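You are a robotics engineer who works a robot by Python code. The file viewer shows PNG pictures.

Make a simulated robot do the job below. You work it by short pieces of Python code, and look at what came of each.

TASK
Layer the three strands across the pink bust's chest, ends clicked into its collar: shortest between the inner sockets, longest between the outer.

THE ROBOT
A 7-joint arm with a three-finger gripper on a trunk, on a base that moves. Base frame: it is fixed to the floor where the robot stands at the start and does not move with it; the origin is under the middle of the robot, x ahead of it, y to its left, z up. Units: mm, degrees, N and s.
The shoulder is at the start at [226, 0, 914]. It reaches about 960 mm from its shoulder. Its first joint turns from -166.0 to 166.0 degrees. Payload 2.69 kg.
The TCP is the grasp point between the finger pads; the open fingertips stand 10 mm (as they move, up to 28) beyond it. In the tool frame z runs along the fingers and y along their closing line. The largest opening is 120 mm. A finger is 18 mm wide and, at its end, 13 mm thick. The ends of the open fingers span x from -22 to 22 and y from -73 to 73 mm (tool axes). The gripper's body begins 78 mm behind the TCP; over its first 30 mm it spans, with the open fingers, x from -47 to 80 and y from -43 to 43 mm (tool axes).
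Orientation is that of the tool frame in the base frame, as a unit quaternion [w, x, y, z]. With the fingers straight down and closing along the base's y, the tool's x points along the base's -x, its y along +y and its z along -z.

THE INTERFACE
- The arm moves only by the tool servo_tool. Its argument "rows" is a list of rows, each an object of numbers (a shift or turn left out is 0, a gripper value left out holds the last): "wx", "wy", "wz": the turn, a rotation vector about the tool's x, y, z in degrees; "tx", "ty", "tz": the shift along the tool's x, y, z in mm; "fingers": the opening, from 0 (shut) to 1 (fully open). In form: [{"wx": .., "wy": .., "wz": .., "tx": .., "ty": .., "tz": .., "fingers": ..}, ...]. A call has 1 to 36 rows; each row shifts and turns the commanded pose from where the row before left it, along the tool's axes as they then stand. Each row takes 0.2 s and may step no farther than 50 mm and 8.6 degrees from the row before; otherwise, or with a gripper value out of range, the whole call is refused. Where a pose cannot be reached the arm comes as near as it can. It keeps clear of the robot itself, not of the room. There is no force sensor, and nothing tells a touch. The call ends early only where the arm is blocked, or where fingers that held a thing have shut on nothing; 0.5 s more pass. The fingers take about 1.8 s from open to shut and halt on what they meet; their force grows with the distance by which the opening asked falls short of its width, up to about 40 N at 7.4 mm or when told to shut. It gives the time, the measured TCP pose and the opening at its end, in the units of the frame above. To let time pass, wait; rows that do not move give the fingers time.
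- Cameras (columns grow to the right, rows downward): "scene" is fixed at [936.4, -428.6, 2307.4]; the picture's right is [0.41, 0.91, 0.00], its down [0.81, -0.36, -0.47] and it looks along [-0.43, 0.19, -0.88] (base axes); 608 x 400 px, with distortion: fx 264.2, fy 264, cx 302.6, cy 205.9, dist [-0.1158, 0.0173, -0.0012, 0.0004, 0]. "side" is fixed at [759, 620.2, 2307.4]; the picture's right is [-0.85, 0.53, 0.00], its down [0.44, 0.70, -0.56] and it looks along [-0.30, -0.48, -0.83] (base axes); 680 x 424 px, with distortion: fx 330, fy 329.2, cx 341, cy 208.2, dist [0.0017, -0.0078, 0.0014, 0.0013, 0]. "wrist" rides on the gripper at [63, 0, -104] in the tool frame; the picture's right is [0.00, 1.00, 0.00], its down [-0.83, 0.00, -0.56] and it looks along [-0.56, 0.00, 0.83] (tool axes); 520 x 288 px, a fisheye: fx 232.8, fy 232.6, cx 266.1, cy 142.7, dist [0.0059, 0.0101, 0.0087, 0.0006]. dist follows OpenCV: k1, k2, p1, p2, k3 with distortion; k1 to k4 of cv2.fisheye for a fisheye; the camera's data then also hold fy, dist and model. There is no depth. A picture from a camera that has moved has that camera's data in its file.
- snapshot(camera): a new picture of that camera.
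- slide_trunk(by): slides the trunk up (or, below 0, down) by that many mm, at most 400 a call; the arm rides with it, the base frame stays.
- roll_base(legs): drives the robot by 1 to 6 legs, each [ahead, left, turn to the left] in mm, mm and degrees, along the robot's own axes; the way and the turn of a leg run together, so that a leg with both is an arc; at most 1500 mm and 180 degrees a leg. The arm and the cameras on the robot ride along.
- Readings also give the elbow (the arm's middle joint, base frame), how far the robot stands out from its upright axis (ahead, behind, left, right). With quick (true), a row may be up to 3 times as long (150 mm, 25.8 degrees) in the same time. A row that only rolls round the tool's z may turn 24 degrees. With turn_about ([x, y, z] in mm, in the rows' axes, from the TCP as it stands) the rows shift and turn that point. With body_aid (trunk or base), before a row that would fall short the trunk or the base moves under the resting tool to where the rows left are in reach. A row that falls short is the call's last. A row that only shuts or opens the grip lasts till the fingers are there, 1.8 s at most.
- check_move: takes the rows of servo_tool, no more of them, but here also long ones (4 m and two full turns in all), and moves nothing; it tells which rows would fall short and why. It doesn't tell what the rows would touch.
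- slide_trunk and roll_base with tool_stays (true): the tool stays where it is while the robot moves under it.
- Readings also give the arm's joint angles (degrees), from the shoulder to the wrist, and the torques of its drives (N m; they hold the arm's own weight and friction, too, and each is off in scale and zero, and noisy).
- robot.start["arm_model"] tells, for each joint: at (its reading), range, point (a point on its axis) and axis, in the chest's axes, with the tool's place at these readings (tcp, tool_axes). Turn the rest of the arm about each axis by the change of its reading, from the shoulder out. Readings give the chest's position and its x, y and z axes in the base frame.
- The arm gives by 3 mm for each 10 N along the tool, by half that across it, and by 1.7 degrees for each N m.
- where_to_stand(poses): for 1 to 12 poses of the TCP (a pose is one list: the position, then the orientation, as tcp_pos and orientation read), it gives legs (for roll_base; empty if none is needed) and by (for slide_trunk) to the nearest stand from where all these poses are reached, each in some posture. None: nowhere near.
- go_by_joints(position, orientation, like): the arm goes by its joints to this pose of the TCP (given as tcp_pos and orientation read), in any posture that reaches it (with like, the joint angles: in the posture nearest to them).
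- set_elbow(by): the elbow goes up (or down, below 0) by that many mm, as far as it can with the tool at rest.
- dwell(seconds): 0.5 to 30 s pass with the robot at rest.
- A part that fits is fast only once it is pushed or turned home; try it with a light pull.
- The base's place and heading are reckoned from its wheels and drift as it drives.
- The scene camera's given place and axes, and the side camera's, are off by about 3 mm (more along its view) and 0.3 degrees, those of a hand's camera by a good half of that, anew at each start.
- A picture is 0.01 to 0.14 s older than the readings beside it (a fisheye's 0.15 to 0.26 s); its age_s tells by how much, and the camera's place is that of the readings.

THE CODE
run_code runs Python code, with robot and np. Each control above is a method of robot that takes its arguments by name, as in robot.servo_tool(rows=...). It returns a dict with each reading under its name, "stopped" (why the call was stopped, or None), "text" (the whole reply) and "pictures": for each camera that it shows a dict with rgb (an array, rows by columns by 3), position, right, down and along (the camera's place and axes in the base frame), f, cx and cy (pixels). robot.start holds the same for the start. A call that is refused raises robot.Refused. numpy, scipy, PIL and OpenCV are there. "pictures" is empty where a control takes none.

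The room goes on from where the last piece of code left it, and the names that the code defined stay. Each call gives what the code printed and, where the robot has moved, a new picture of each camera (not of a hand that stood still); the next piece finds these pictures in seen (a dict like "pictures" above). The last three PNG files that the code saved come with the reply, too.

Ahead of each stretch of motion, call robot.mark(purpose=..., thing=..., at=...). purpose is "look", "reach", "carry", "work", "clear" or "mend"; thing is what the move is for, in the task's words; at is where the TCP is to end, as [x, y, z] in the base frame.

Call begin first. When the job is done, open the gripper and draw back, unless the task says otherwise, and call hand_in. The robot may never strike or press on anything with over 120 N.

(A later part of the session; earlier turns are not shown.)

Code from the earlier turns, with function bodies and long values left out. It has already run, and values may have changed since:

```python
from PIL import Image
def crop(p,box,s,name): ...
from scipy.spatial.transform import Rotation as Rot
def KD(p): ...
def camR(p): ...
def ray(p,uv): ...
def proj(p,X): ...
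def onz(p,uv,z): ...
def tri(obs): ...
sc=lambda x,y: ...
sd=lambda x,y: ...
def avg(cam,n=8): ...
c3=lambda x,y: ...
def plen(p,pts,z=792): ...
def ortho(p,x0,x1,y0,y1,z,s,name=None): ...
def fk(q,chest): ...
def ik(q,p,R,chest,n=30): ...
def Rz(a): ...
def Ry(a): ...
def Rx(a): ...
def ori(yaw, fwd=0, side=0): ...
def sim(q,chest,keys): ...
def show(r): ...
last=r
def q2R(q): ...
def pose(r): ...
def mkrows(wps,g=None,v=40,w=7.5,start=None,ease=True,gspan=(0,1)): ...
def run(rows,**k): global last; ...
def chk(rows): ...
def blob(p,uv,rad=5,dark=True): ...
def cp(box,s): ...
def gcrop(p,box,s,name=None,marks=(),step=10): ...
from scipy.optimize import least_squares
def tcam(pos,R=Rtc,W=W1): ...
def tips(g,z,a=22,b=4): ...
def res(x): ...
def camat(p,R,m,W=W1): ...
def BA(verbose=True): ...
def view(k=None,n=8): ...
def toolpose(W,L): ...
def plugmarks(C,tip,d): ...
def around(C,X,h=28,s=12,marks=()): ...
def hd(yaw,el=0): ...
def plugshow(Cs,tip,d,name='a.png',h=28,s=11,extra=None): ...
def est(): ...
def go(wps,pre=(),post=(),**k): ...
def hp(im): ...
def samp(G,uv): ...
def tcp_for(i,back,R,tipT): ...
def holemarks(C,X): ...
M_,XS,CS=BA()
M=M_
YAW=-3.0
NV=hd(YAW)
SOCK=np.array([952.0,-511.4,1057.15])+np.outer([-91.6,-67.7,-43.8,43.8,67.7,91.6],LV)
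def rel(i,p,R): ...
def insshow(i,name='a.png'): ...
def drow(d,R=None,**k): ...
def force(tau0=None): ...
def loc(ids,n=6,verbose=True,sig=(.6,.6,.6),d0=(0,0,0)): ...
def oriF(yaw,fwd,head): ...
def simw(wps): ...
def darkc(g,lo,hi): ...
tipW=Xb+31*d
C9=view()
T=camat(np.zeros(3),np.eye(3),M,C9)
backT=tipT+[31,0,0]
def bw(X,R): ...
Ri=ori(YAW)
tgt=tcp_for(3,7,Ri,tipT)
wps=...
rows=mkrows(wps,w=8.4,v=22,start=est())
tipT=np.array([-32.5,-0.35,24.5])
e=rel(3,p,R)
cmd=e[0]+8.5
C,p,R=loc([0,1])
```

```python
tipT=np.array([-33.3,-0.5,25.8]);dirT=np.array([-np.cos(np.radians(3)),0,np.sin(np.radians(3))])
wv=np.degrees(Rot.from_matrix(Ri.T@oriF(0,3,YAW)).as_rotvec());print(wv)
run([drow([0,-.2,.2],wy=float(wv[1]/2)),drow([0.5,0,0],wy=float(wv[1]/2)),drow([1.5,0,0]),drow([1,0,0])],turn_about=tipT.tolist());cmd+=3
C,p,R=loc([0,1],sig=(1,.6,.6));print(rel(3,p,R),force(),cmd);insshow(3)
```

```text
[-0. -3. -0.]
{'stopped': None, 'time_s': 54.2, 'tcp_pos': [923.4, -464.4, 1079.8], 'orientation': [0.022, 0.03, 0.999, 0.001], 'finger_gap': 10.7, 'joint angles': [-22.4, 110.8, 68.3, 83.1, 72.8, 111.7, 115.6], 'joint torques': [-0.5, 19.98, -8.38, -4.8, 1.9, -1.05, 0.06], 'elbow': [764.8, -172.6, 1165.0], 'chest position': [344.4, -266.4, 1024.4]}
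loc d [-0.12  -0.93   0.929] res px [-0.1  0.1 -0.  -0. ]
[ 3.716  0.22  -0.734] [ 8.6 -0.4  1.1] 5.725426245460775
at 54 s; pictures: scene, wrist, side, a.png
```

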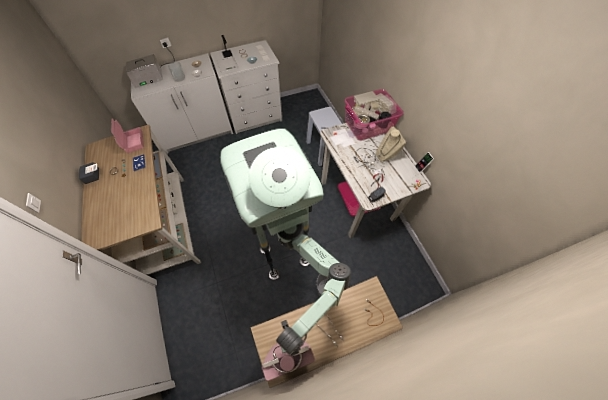

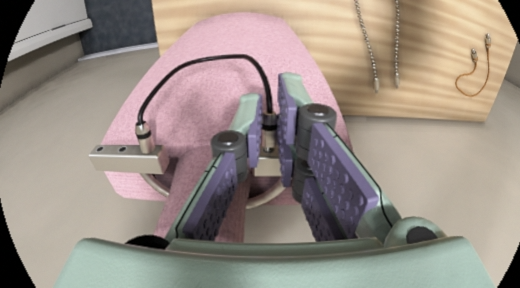

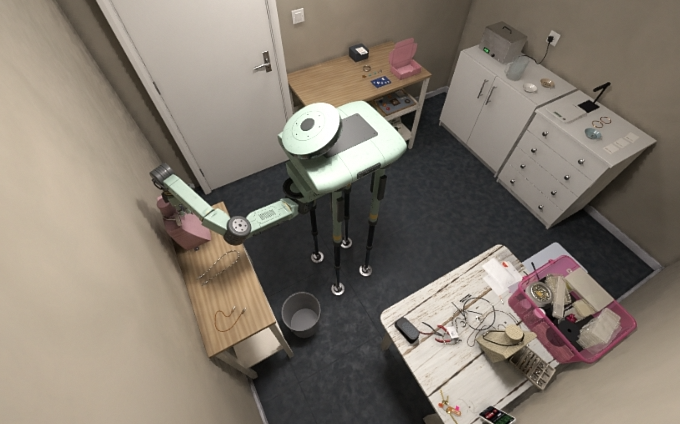

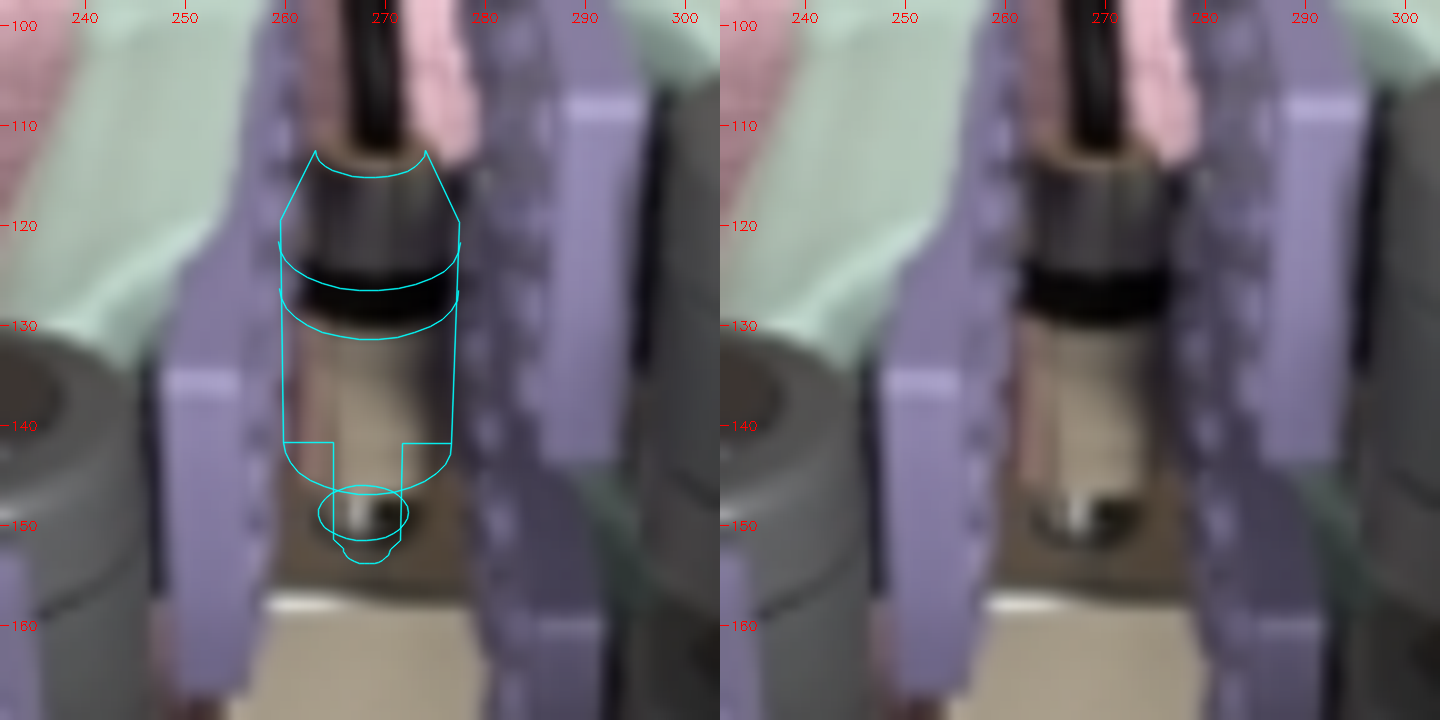

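```python
run([drow([2.5,0,0]),drow([2.5,0,0]),drow([2,0,0]),drow([2,0,0]),drow([1.3,0,0])])
C,p,R=loc([0,1],sig=(1,.6,.6),d0=(0,-.8,.8));e=rel(3,p,R);F=force();print(e,F);insshow(3)
if e[0]>8.7:
    b_=F[0]*.385+2.5
    robot.mark(purpose='work',thing='shortest strand, light pull on second end',at=(p-2*NV).tolist())
    run([drow([-b_*k,0,0]) for k in(.35,.35,.18,.12)])
    C,p,R=loc([0,1],sig=(1,.6,.6),d0=(0,-.8,.8));print(rel(3,p,R),force());insshow(3,'b.png')
```

```text
{'stopped': None, 'time_s': 55.3, 'tcp_pos': [929.2, -464.6, 1081.4], 'orientation': [0.015, 0.032, 0.999, 0.001], 'finger_gap': 10.7, 'joint angles': [-21.4, 110.8, 68.8, 80.9, 72.8, 112.3, 117.0], 'joint torques': [-2.49, 19.76, -7.5, -7.37, 4.71, -2.89, 0.1], 'elbow': [762.6, -177.9, 1164.5], 'chest position': [342.7, -266.9, 1024.4]}
loc d [ 0.466 -0.46   0.56 ] res px [ 0.1  0.   0.  -0. ]
[ 8.356 -0.032 -0.56 ] [22.2 -1.4  0.8]
at 55 s; pictures: scene, wrist, side, a.png
```

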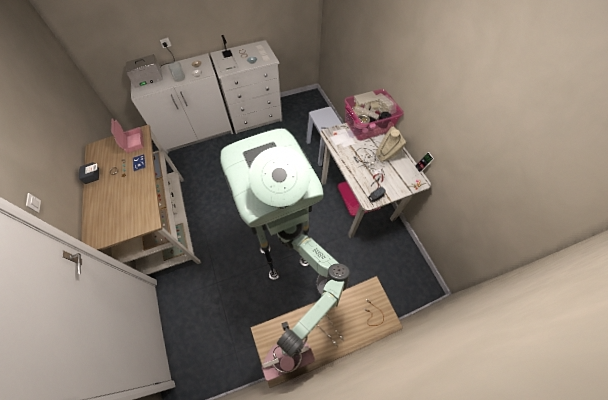

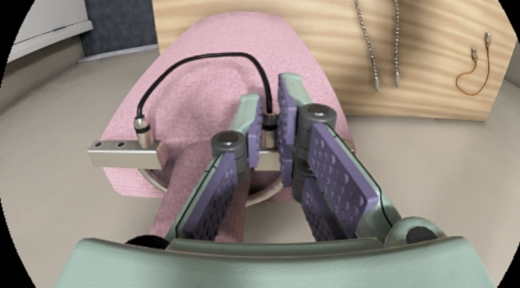

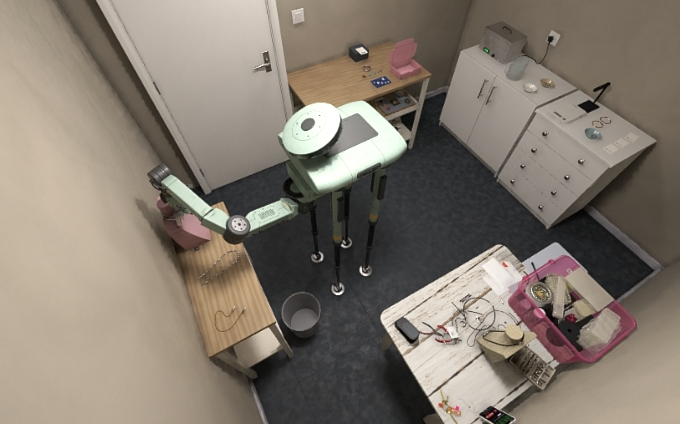

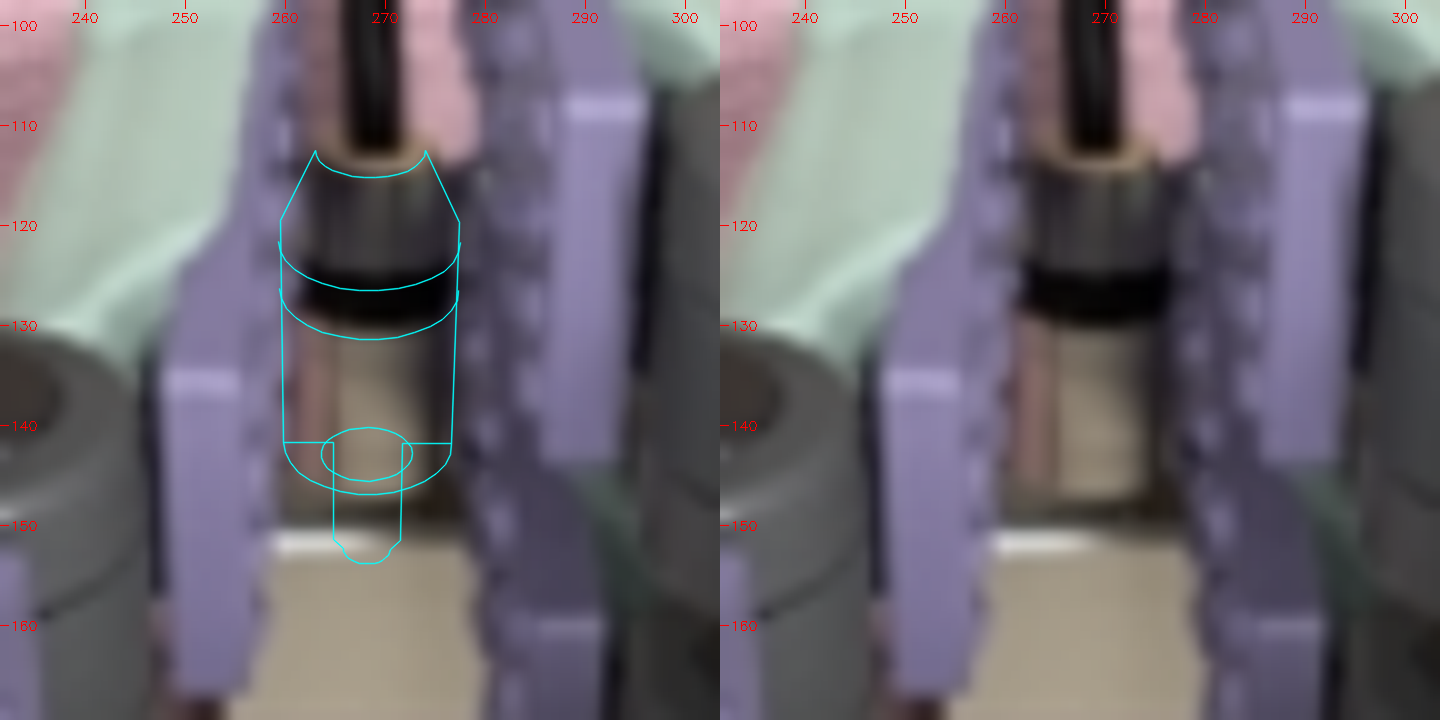

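```python
run([drow([1.5,0,0]),drow([1.5,0,0])])
C,p,R=loc([0,1],sig=(1,.6,.6),d0=(0,-.8,.8));e=rel(3,p,R);F=force();print(e,F);insshow(3)
```

```text
{'stopped': None, 'time_s': 56.2, 'tcp_pos': [930.2, -464.9, 1081.6], 'orientation': [0.013, 0.033, 0.999, 0.001], 'finger_gap': 10.7, 'joint angles': [-21.1, 110.8, 69.0, 80.1, 72.8, 112.5, 117.6], 'joint torques': [-3.44, 18.87, -6.76, -8.56, 6.03, -3.51, 0.1], 'elbow': [768.6, -176.4, 1163.6], 'chest position': [342.3, -266.9, 1024.5]}
loc d [ 0.426 -0.583  0.737] res px [-0.   0.   0.1 -0. ]
[10.14  -0.687 -0.047] [28.2 -1.  -0.2]
at 56 s; pictures: scene, wrist, side, a.png
```

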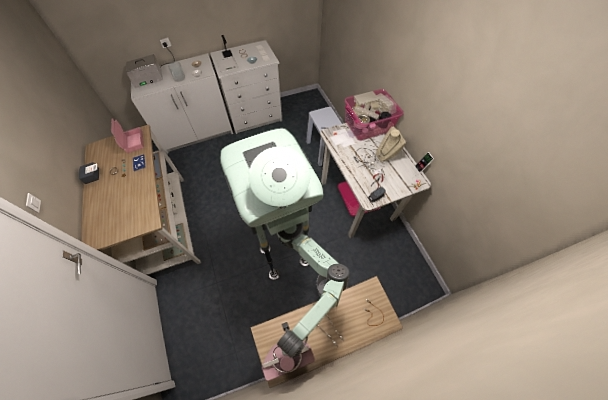

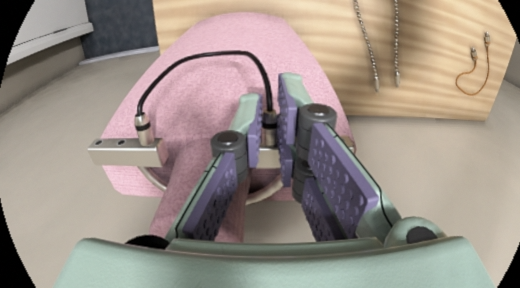

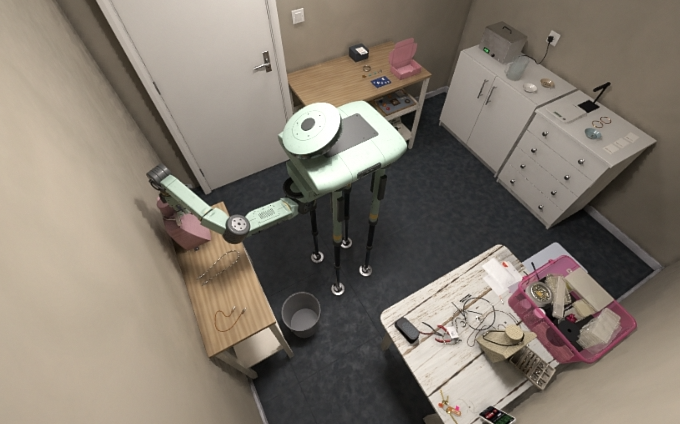

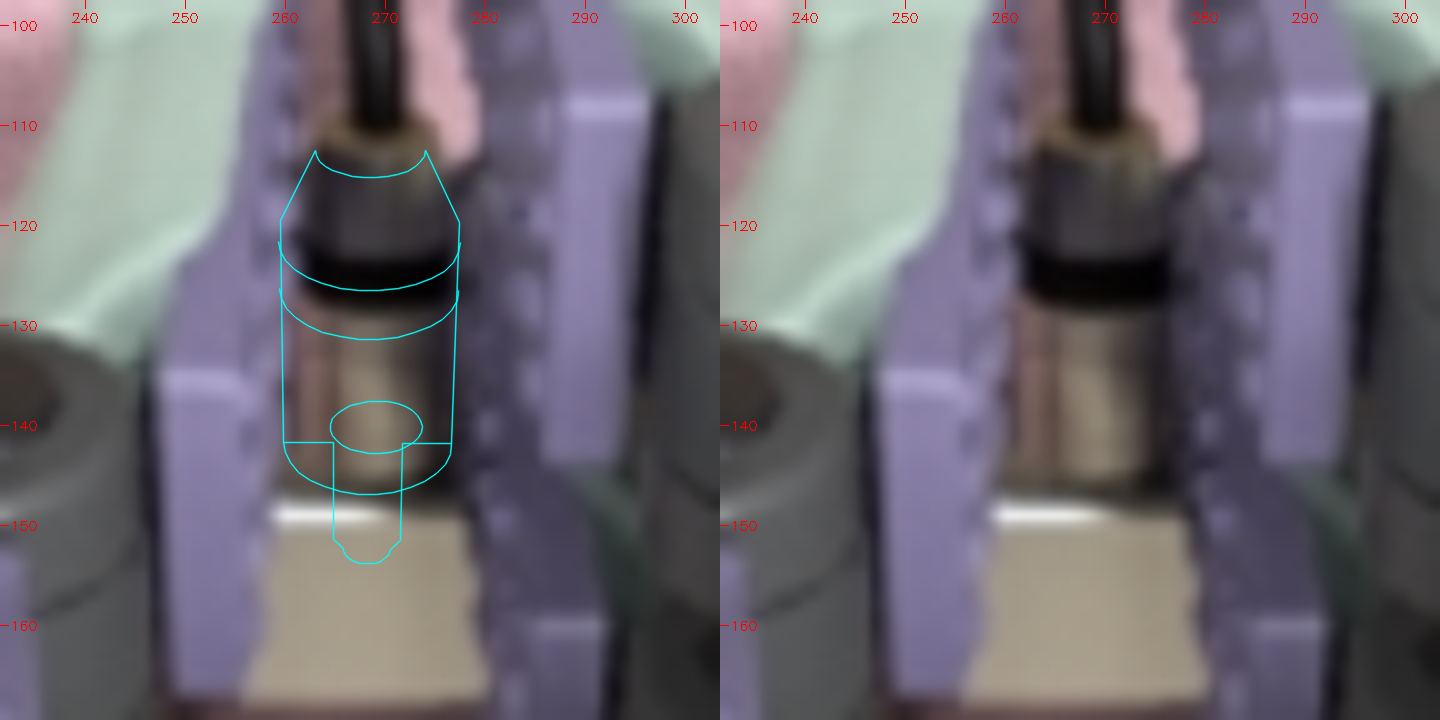

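```python
tipT=np.array([-32.3,-0.2,26.1])
def bandgap(C):
    g=C['rgb'][:,265:273].astype(float).mean((1,2));return g[118:156].round(0)
b_=F[0]*.385+2.5
robot.mark(purpose='work',thing='shortest strand, light pull on second end',at=(p-2*NV).tolist())
print(rel(3,p,R))
run([drow([-b_*k,0,0]) for k in(.35,.35,.18,.12)])
C,p,R=loc([0,1],sig=(1,.6,.6),d0=(0,-.8,.8));print(rel(3,p,R),force());insshow(3,'b.png')
```

```text
[ 9.152 -0.374 -0.372]
{'stopped': None, 'time_s': 57.3, 'tcp_pos': [928.8, -464.6, 1081.7], 'orientation': [0.032, 0.03, 0.999, -0.003], 'finger_gap': 10.7, 'joint angles': [-22.6, 110.9, 68.2, 83.1, 73.6, 111.0, 116.0], 'joint torques': [-0.34, 17.01, -8.1, -0.63, -1.3, 1.63, -0.14], 'elbow': [762.5, -166.3, 1168.0], 'chest position': [344.4, -266.8, 1025.0]}
loc d [ 0.401 -0.773  0.834] res px [ 0.  0. -0.  0.]
[9.051 0.455 0.972] [-7.4  3.2 -3.5]
at 57 s; pictures: scene, wrist, side, b.png
```

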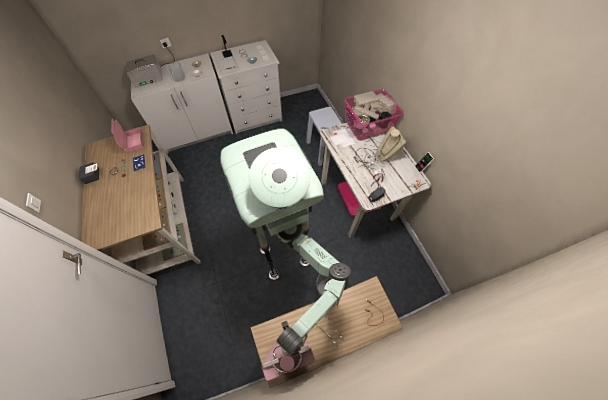

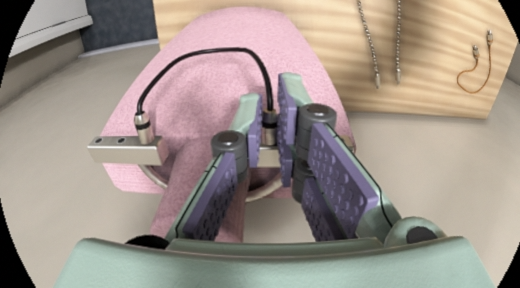

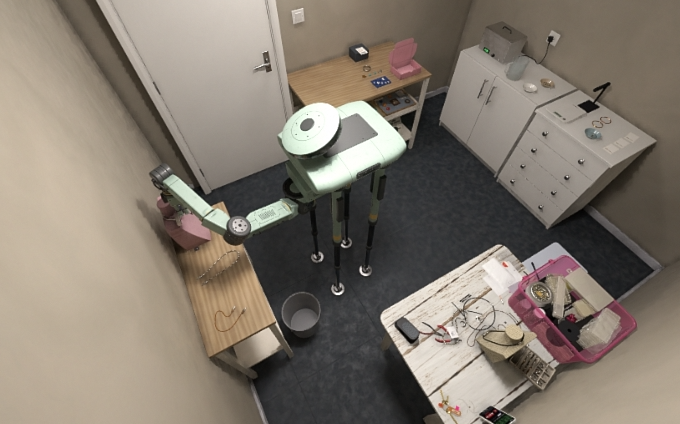

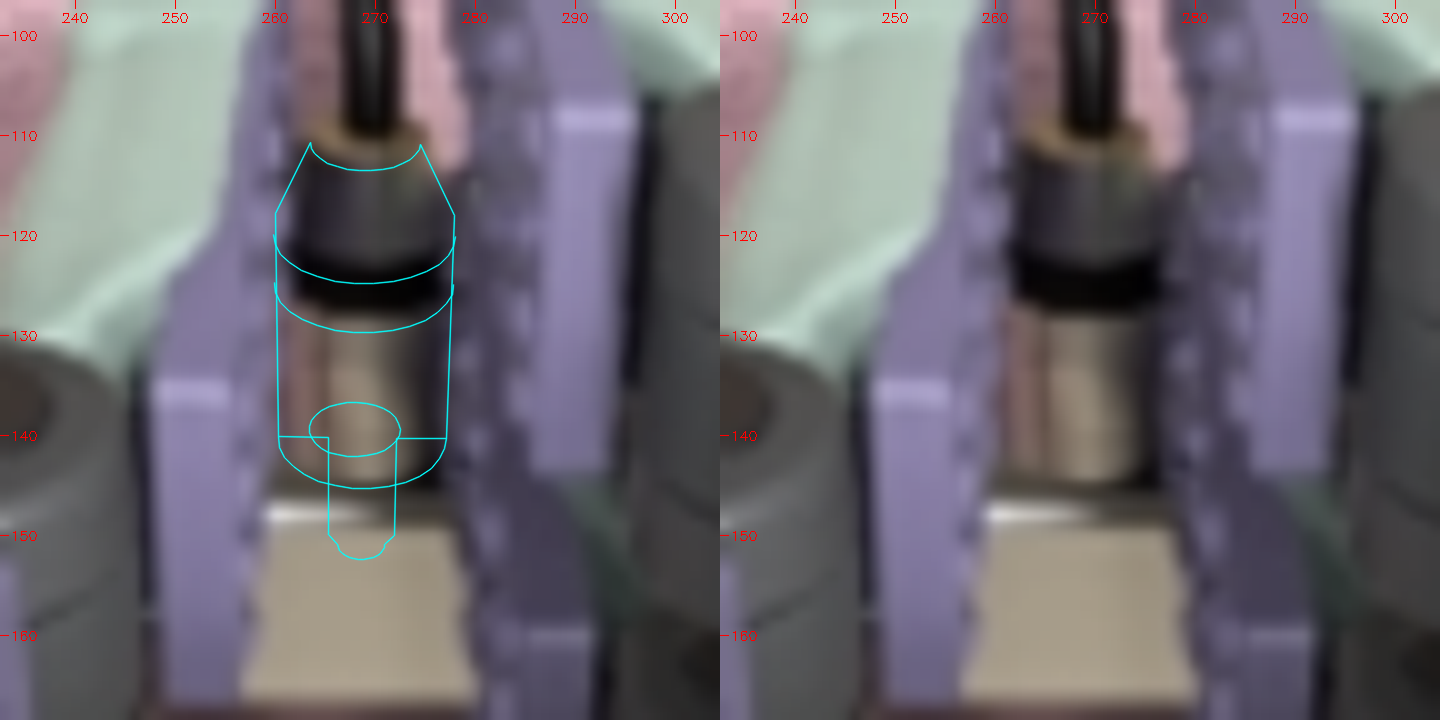

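```python
robot.mark(purpose='clear',thing='shortest strand, second end',at=(p+[-5,0,22]).tolist())
run([drow([2.4,0,0]),{'fingers':20/120},drow([-2,0,9]),drow([-5,0,12])])
C,p,R=loc([0,1],sig=(1,.6,.6),d0=(0,-.8,.5));Cb=C
PROF=[(0,1.6),(0.8,2.25),(9,2.25),(9,5.5),(26.4,5.5),(31.2,3.8)];RINGS=[(0,1.6),(9,5.5),(21.4,5.6),(24.9,5.6),(31.2,3.8)]
def seatshow(C,ids,name='a.png',h=24,s=9):
    Image.fromarray(np.hstack([np.vstack([around(C,SOCK[i]-8*NV,h,s,plugmarks(C,SOCK[i]+9*NV,NV)),around(C,SOCK[i]-8*NV,h,s)]) for i in ids])).save(name)
seatshow(C,[2,3],s=12)
D1=avg('side');S1=avg('scene')
Image.fromarray(np.hstack([ortho(S1,850,1060,-110,60,792,3),ortho(D1,850,1060,-110,60,792,3),ortho(C,850,1060,-110,60,804,3)])).save('b.png')
```

```text
{'stopped': None, 'time_s': 58.6, 'tcp_pos': [920.2, -465.2, 1102.2], 'orientation': [0.026, 0.025, 0.999, -0.002], 'finger_gap': 20.1, 'joint angles': [-21.7, 112.7, 67.2, 81.0, 72.0, 113.0, 115.6], 'joint torques': [0.32, 19.09, -8.4, -2.48, 0.16, 0.04, 0.06], 'elbow': [759.2, -178.2, 1177.6], 'chest position': [343.9, -266.6, 1025.0]}
loc d [ 0.239  1.64  -0.951] res px [ 0.2 -0.  -0.  -0. ]
at 59 s; pictures: scene, wrist, side, a.png, b.png
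```

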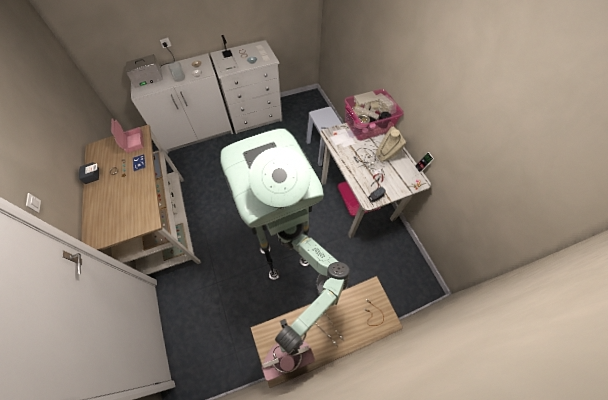

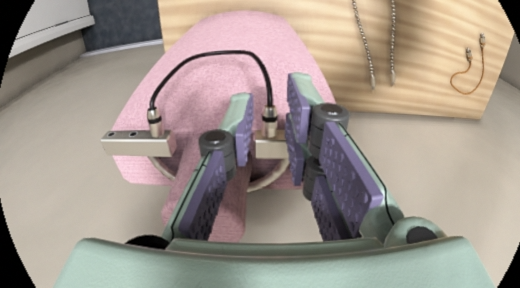

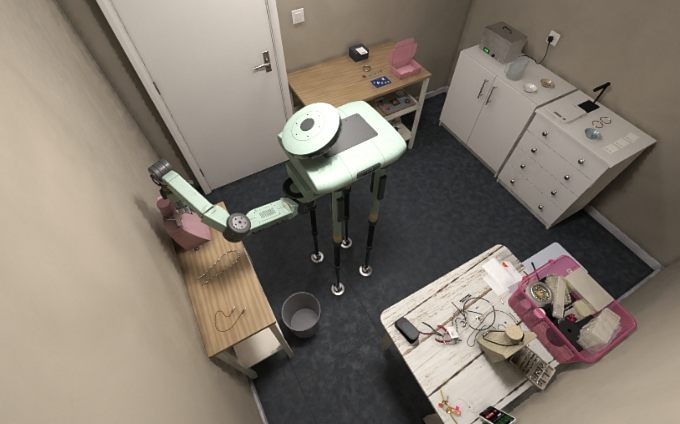

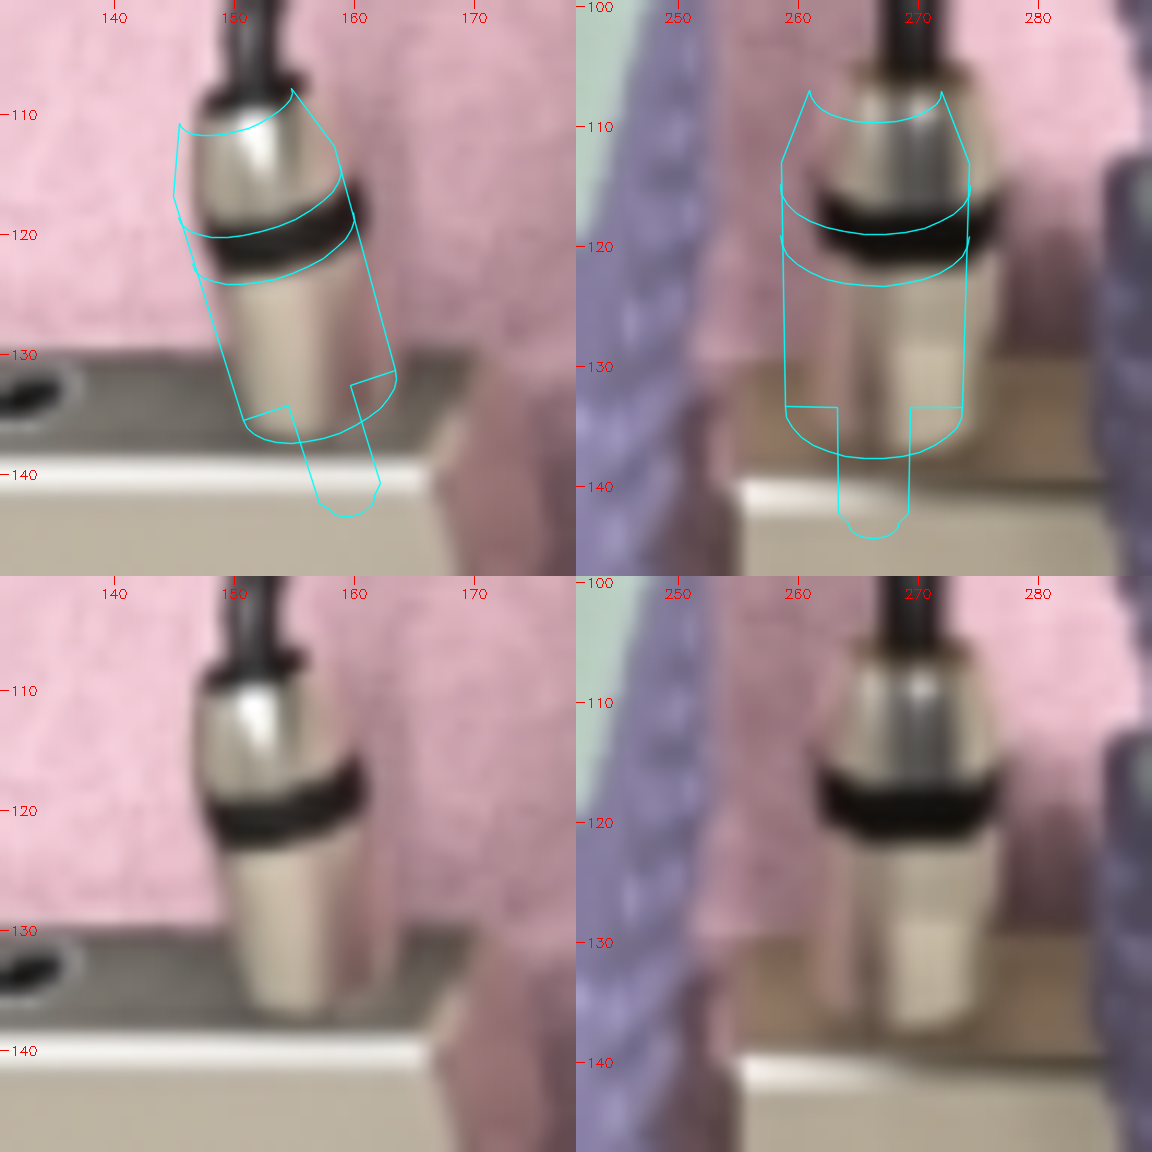

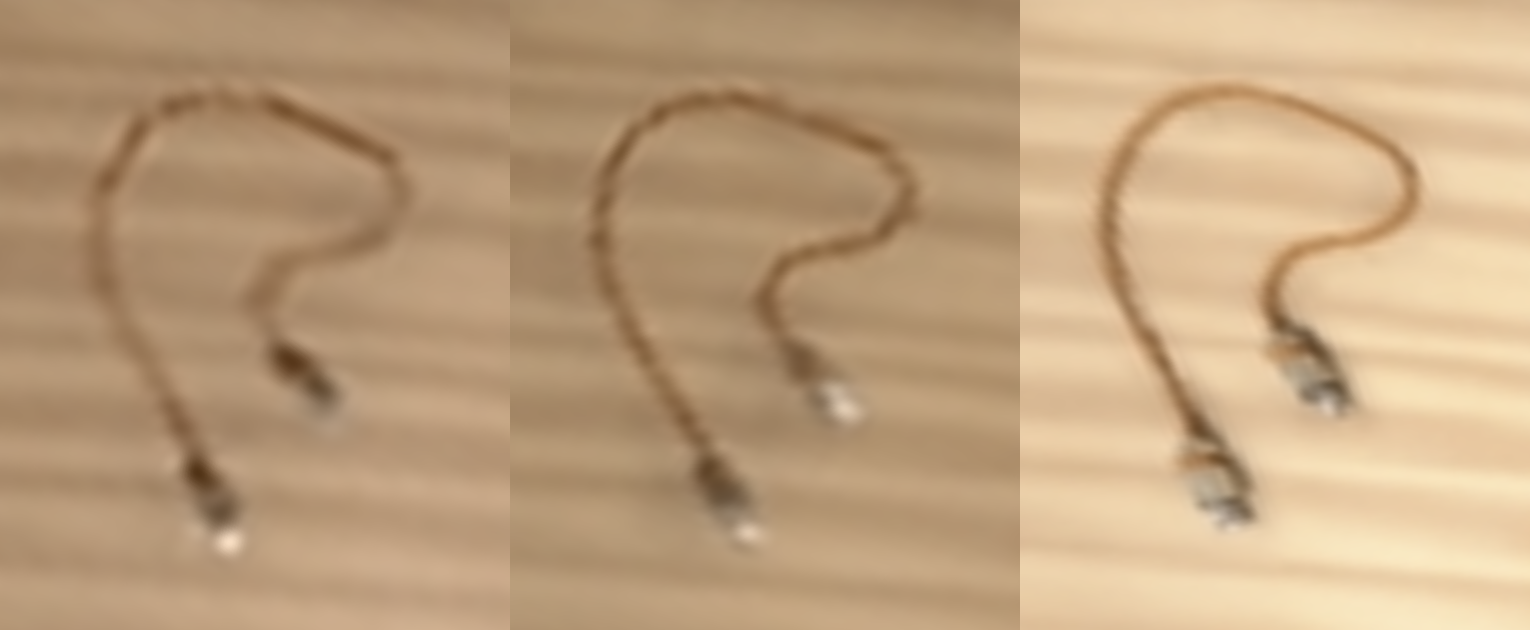

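```python
tipW=np.array([885.2,-14.4,804.3]);yw=205.3;Rg=ori(yw);tgt=tipW-Rg@np.array([-31.7,-0.3,42])
rows=mkrows([([875,-420,1110],ori(30)),([860,-290,1060],ori(95)),([885,-110,950],ori(165)),(tgt+[0,0,25],ori(yw-3)),(tgt,Rg)],w=8.4,g=22/120,start=est());chk(rows)
robot.mark(purpose='reach',thing='middle strand, first end',at=tgt.tolist())
run(rows)
C10=view();p,R=est();print(p,tgt,R.T@(tipW-p))
plugshow([CS[4],C10],tipW,hd(yw))
```

```text
27 every row is in reach
{'stopped': None, 'time_s': 64.5, 'tcp_pos': [915.2, 0.9, 846.2], 'orientation': [-0.003, 0.976, 0.217, -0.003], 'finger_gap': 23.2, 'joint angles': [-76.0, 105.7, 96.6, 93.3, 74.7, 83.1, -40.6], 'joint torques': [0.61, 19.71, -10.06, -2.77, 0.06, -0.12, 0.05], 'elbow': [564.6, 60.3, 1118.2], 'chest position': [344.1, -265.9, 1023.8]}
[915.478   1.212 846.036] [913.988  -1.124 846.3  ] [-33.855   1.563  41.878]
at 64 s; pictures: scene, wrist, side, a.png
```

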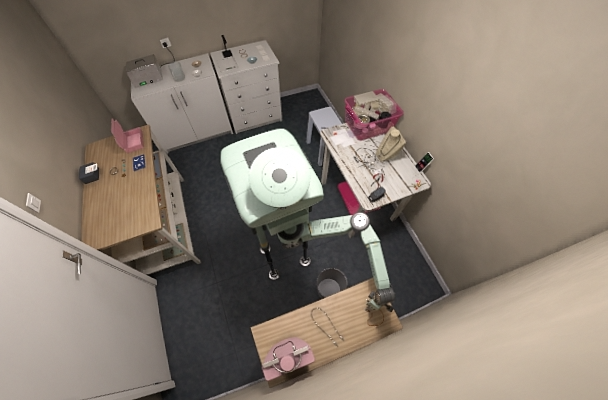

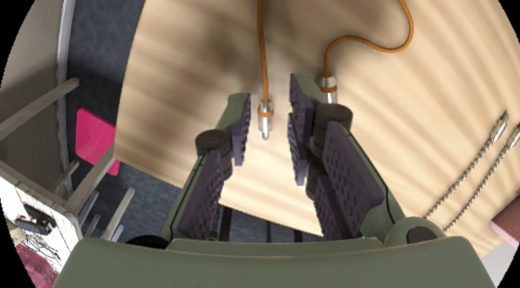

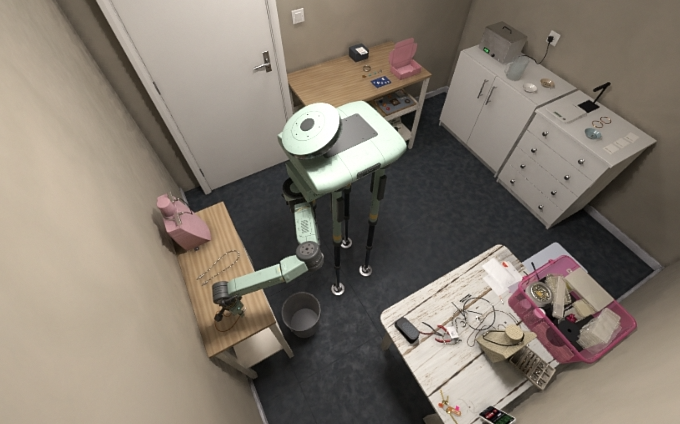

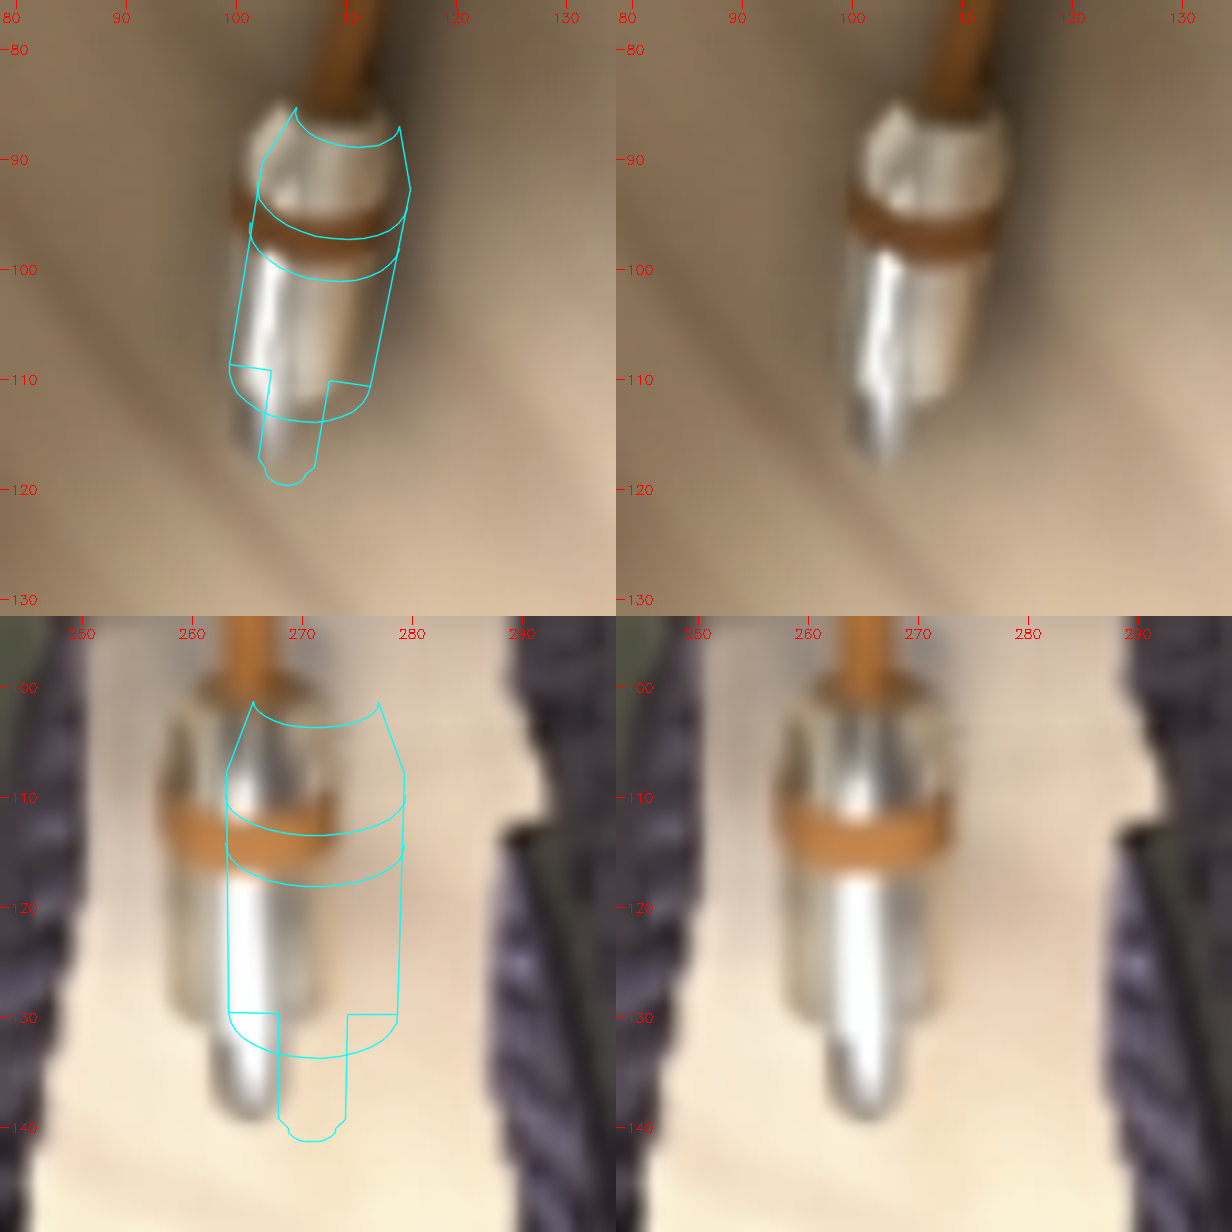

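```python
RINGS=[(0,1.6),(9,5.5),(21.2,5.6),(24.7,5.6),(31.2,3.8)]
def feats(C,tip,d):
    v=C['position']-(tip-15*d);e1=np.cross(d,v);e1/=np.linalg.norm(e1);e2=np.cross(e1,d)
    return proj(C,np.array([tip+1.6*e2,tip-23*d+5.6*e2,tip-31.2*d]))
def fitflat(C,tu,bu,cu,z):
    t0=onz(C,tu,z);b0=onz(C,bu,z+5);y0=np.degrees(np.arctan2(*(t0-b0)[1::-1]))
    def res(x):
        f=feats(C,np.r_[x[:2],z],hd(x[2]));return np.r_[f[0]-tu,f[1]-bu,(f[2]-cu)*[1,.3]]
    s=least_squares(res,np.r_[t0[:2],y0]);print('fit',s.x,s.fun.round(1));return np.r_[s.x[:2],z],s.x[2]
tipW,yw=fitflat(C10,(265.2,139.4),(265.0,114.6),(265.1,100.6),804.0)
print(tri([(C10,(265.2,138.6)),(CS[4],(102.6,117.5)),(CS[3],(119.5,68))]))
Rg=ori(yw);tgt=tipW-Rg@np.array([-31.8,-0.3,24.8])
robot.mark(purpose='reach',thing='middle strand, first end',at=tgt.tolist())
go([(tgt+[0,0,7],Rg),(tgt,Rg)],v=7,start=(p,R))
C11=view();p,R=est();print(p,tgt,R.T@(tipW-p))
plugshow([C11],tipW,hd(yw))
```

```text
fit [ 884.384  -10.139 -154.774] [-0.   0.4  0.1 -0.3 -0.1 -0.3]
(array([880.573, -12.287, 799.25 ]), [array([0.5, 1.4]), array([ 0.9, -0.9]), array([-0.6, -0.5])])
{'stopped': None, 'time_s': 65.5, 'tcp_pos': [913.8, 5.1, 828.4], 'orientation': [0.0, 0.976, 0.217, 0.001], 'finger_gap': 23.2, 'joint angles': [-76.6, 104.4, 97.8, 93.9, 76.0, 81.4, -40.4], 'joint torques': [0.38, 19.27, -10.06, -2.26, 0.09, -0.14, -0.05], 'elbow': [560.6, 63.4, 1109.6], 'chest position': [344.2, -265.9, 1023.8]}
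[913.543   4.577 829.207] [913.279   3.142 828.8  ] [-32.678   0.953  25.168]
at 66 s; pictures: scene, wrist, side, a.png
```

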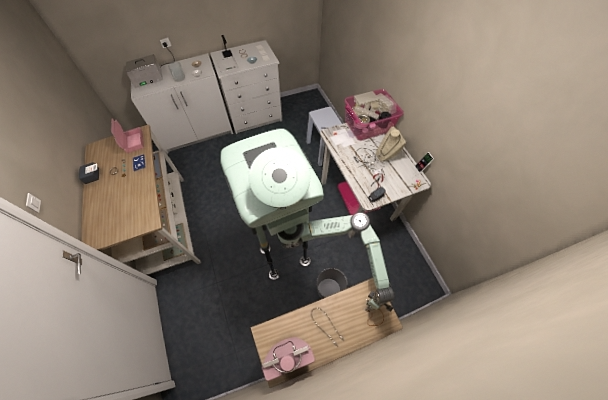

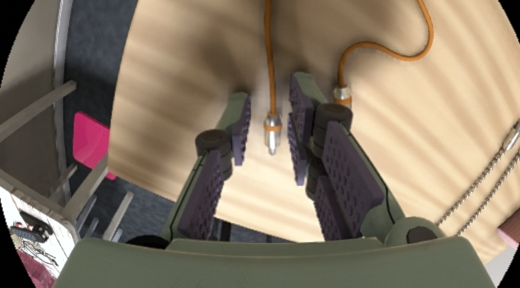

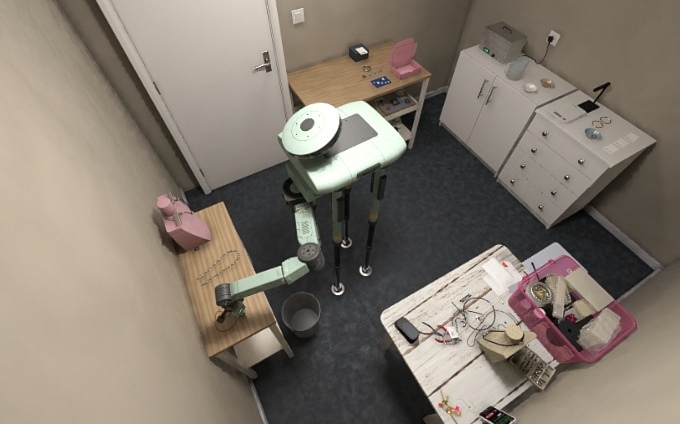

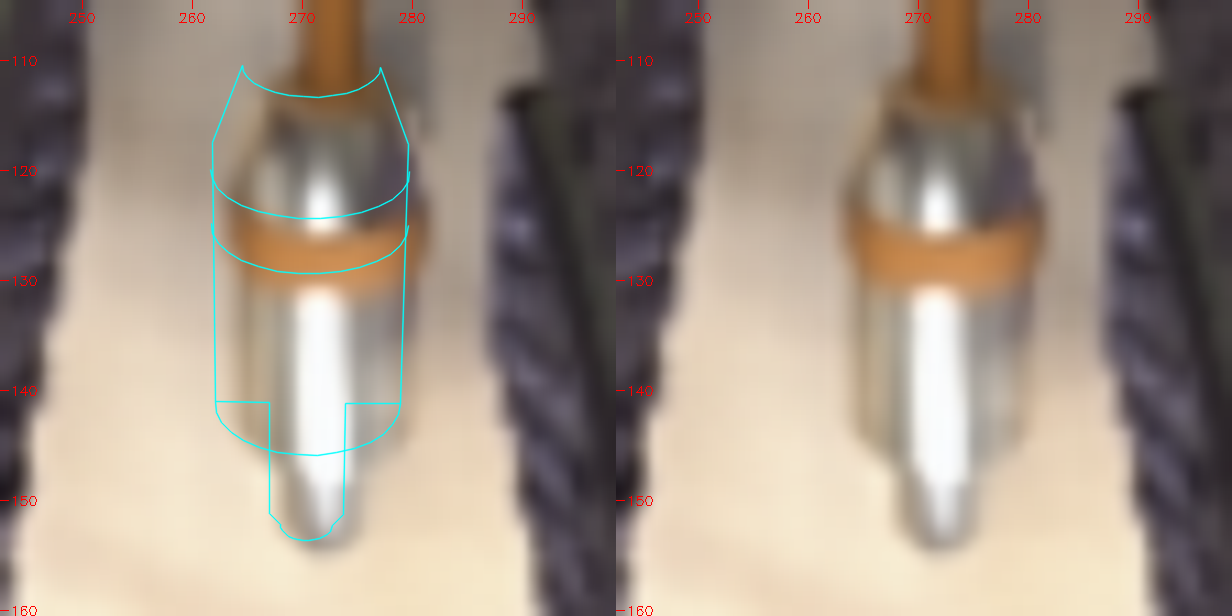

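```python
run([{'tx':-1.7,'ty':1.3,'tz':0.2},{'fingers':0.0}])
C=view();p,R=est();print(p,R.T@(tipW-p))
T=camat(np.zeros(3),np.eye(3),M,C)
plugshow([T],[-31.8,-0.5,25],hd(180),h=36,s=10)
```

```text
{'stopped': None, 'time_s': 66.6, 'tcp_pos': [912.4, 1.9, 828.7], 'orientation': [0.0, 0.976, 0.217, 0.001], 'finger_gap': 10.5, 'joint angles': [-76.7, 104.5, 97.7, 94.5, 76.1, 81.3, -40.9], 'joint torques': [0.09, 19.76, -10.42, -2.51, 0.02, 0.01, 0.02], 'elbow': [559.3, 65.6, 1109.9], 'chest position': [344.2, -265.9, 1023.8]}
[912.271   1.846 828.845] [-30.384  -0.984  24.789]
at 67 s; pictures: scene, wrist, side, a.png
```

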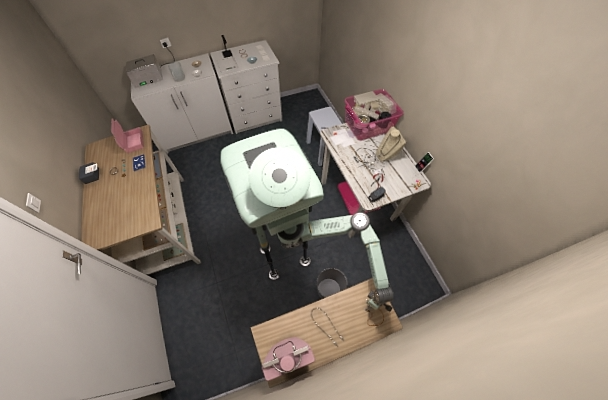

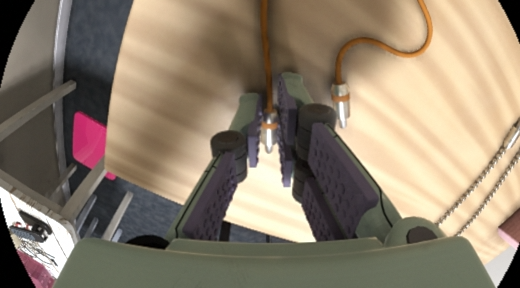

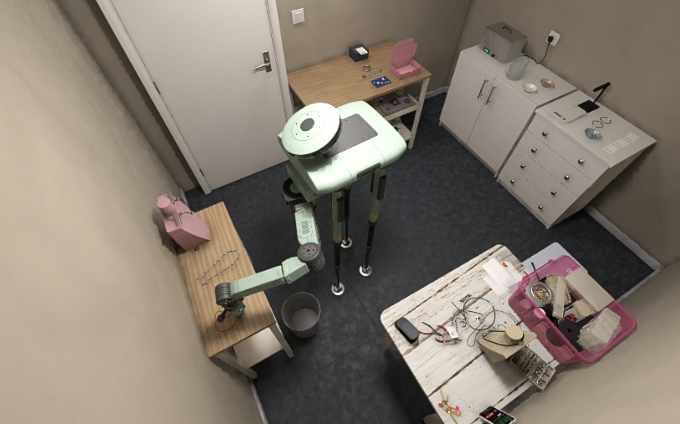

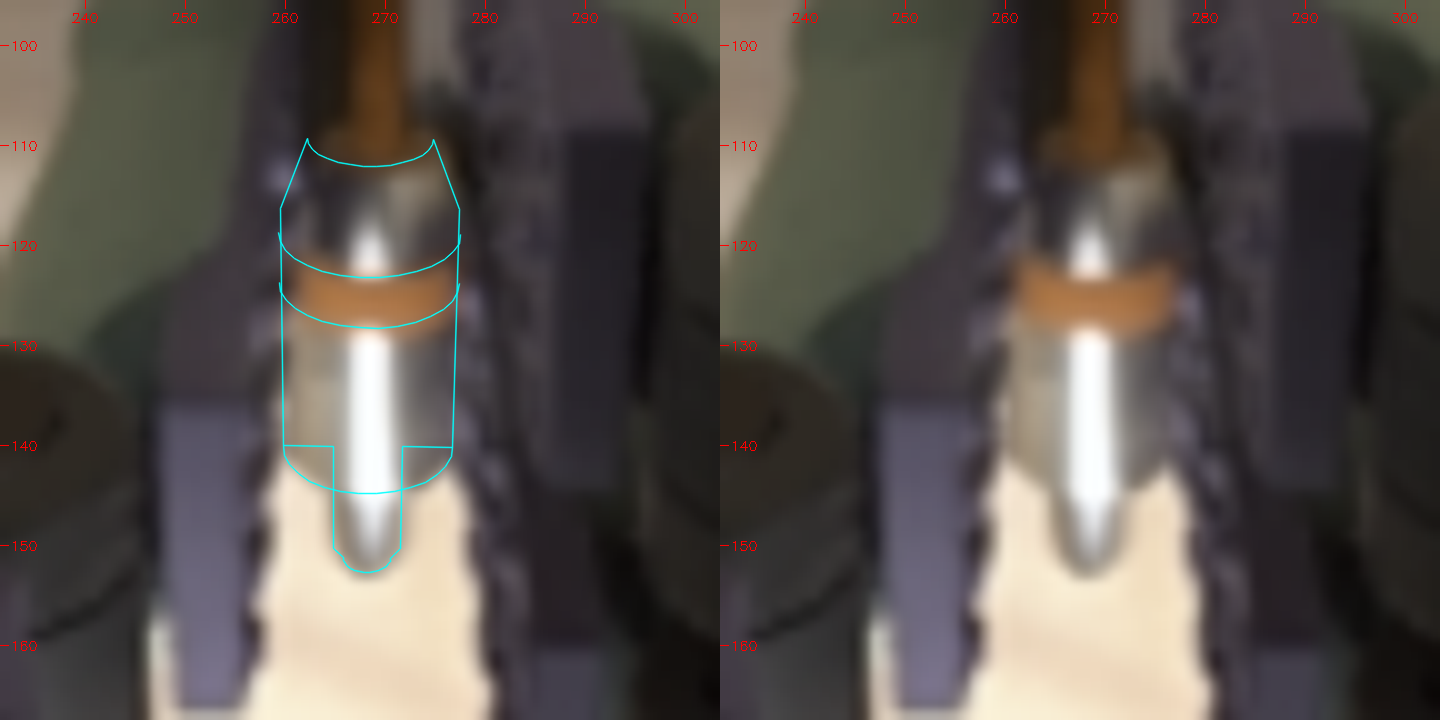

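```python
tipT=np.array([-32.1,-0.4,25.0]);dirT=hd(180)
def oriS(side,fwd=0): return Rz(YAW)@Rx(side)@ori(0,fwd)
def R2q(R): q=Rot.from_matrix(R).as_quat();return [q[3],q[0],q[1],q[2]]
Ri=oriS(22);tgt=tcp_for(1,8,Ri,tipT)
wps=[([925,-5,900],ori(205)),([920,-30,1100],ori(190)),([860,-130,1200],ori(150,12)),([835,-350,1205],ori(75,12)),([850,-475,1160],ori(25,8,4)),([860,-560,1100],ori(0,2,16)),(tgt-25*NV,Ri),(tgt+25*NV,Ri)]
chk(mkrows(wps,w=8.4,v=48,ease=False));simw(wps)
print(robot.where_to_stand(poses=[list(tcp_for(1,-18,Ri,tipT))+R2q(Ri),list(tcp_for(0,-18,Ri,tipT))+R2q(Ri),list(tcp_for(0,-5,Ri,tipT)-20*Ri[:,2])+R2q(Ri)])['text'])
```

```text
35 would fall short: row 30, 31, 32, 34 (row 30: joint 2, 6 at its end (1 is at the shoulder); short by 9.0 mm and 3.0 degrees; another posture of the arm reaches the last pose; with body_aid the robot looks for a place from which the rows are in reach)
[925.  -5. 900.] [-75. 109.  93.  90.  71.  87. -40.] 0.0 [ 568.   53. 1141.]
[ 920.  -30. 1100.] [-70. 122.  80.  75.  61. 106. -21.] 0.0 [ 580.    7. 1219.]
[ 860. -130. 1200.] [-77. 124.  56.  89.  58. 108.   1.] 0.0 [ 535.    8. 1241.]
[ 835. -350. 1205.] [-48. 124.  51.  94.  60. 114.  41.] 0.0 [ 657.  -72. 1243.]
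[ 850. -475. 1160.] [-23. 123.  64.  87.  65. 115.  80.] 0.0 [ 726. -179. 1234.]
[ 860. -560. 1100.] [ -3. 124.  85.  75.  64. 115. 105.] 0.044 [ 743. -284. 1227.]
[ 883. -585. 1080.] [  6. 124.  97.  66.  65. 115. 113.] 0.072 [ 740. -333. 1221.]
[ 933. -587. 1080.] [ 15. 124. 110.  50.  65. 115. 126.] 0.072 [ 731. -375. 1215.]
legs: [[75.0, -150.0, 0.0]]
by: 0.0
at 67 s; pictures: scene, wrist, side
```

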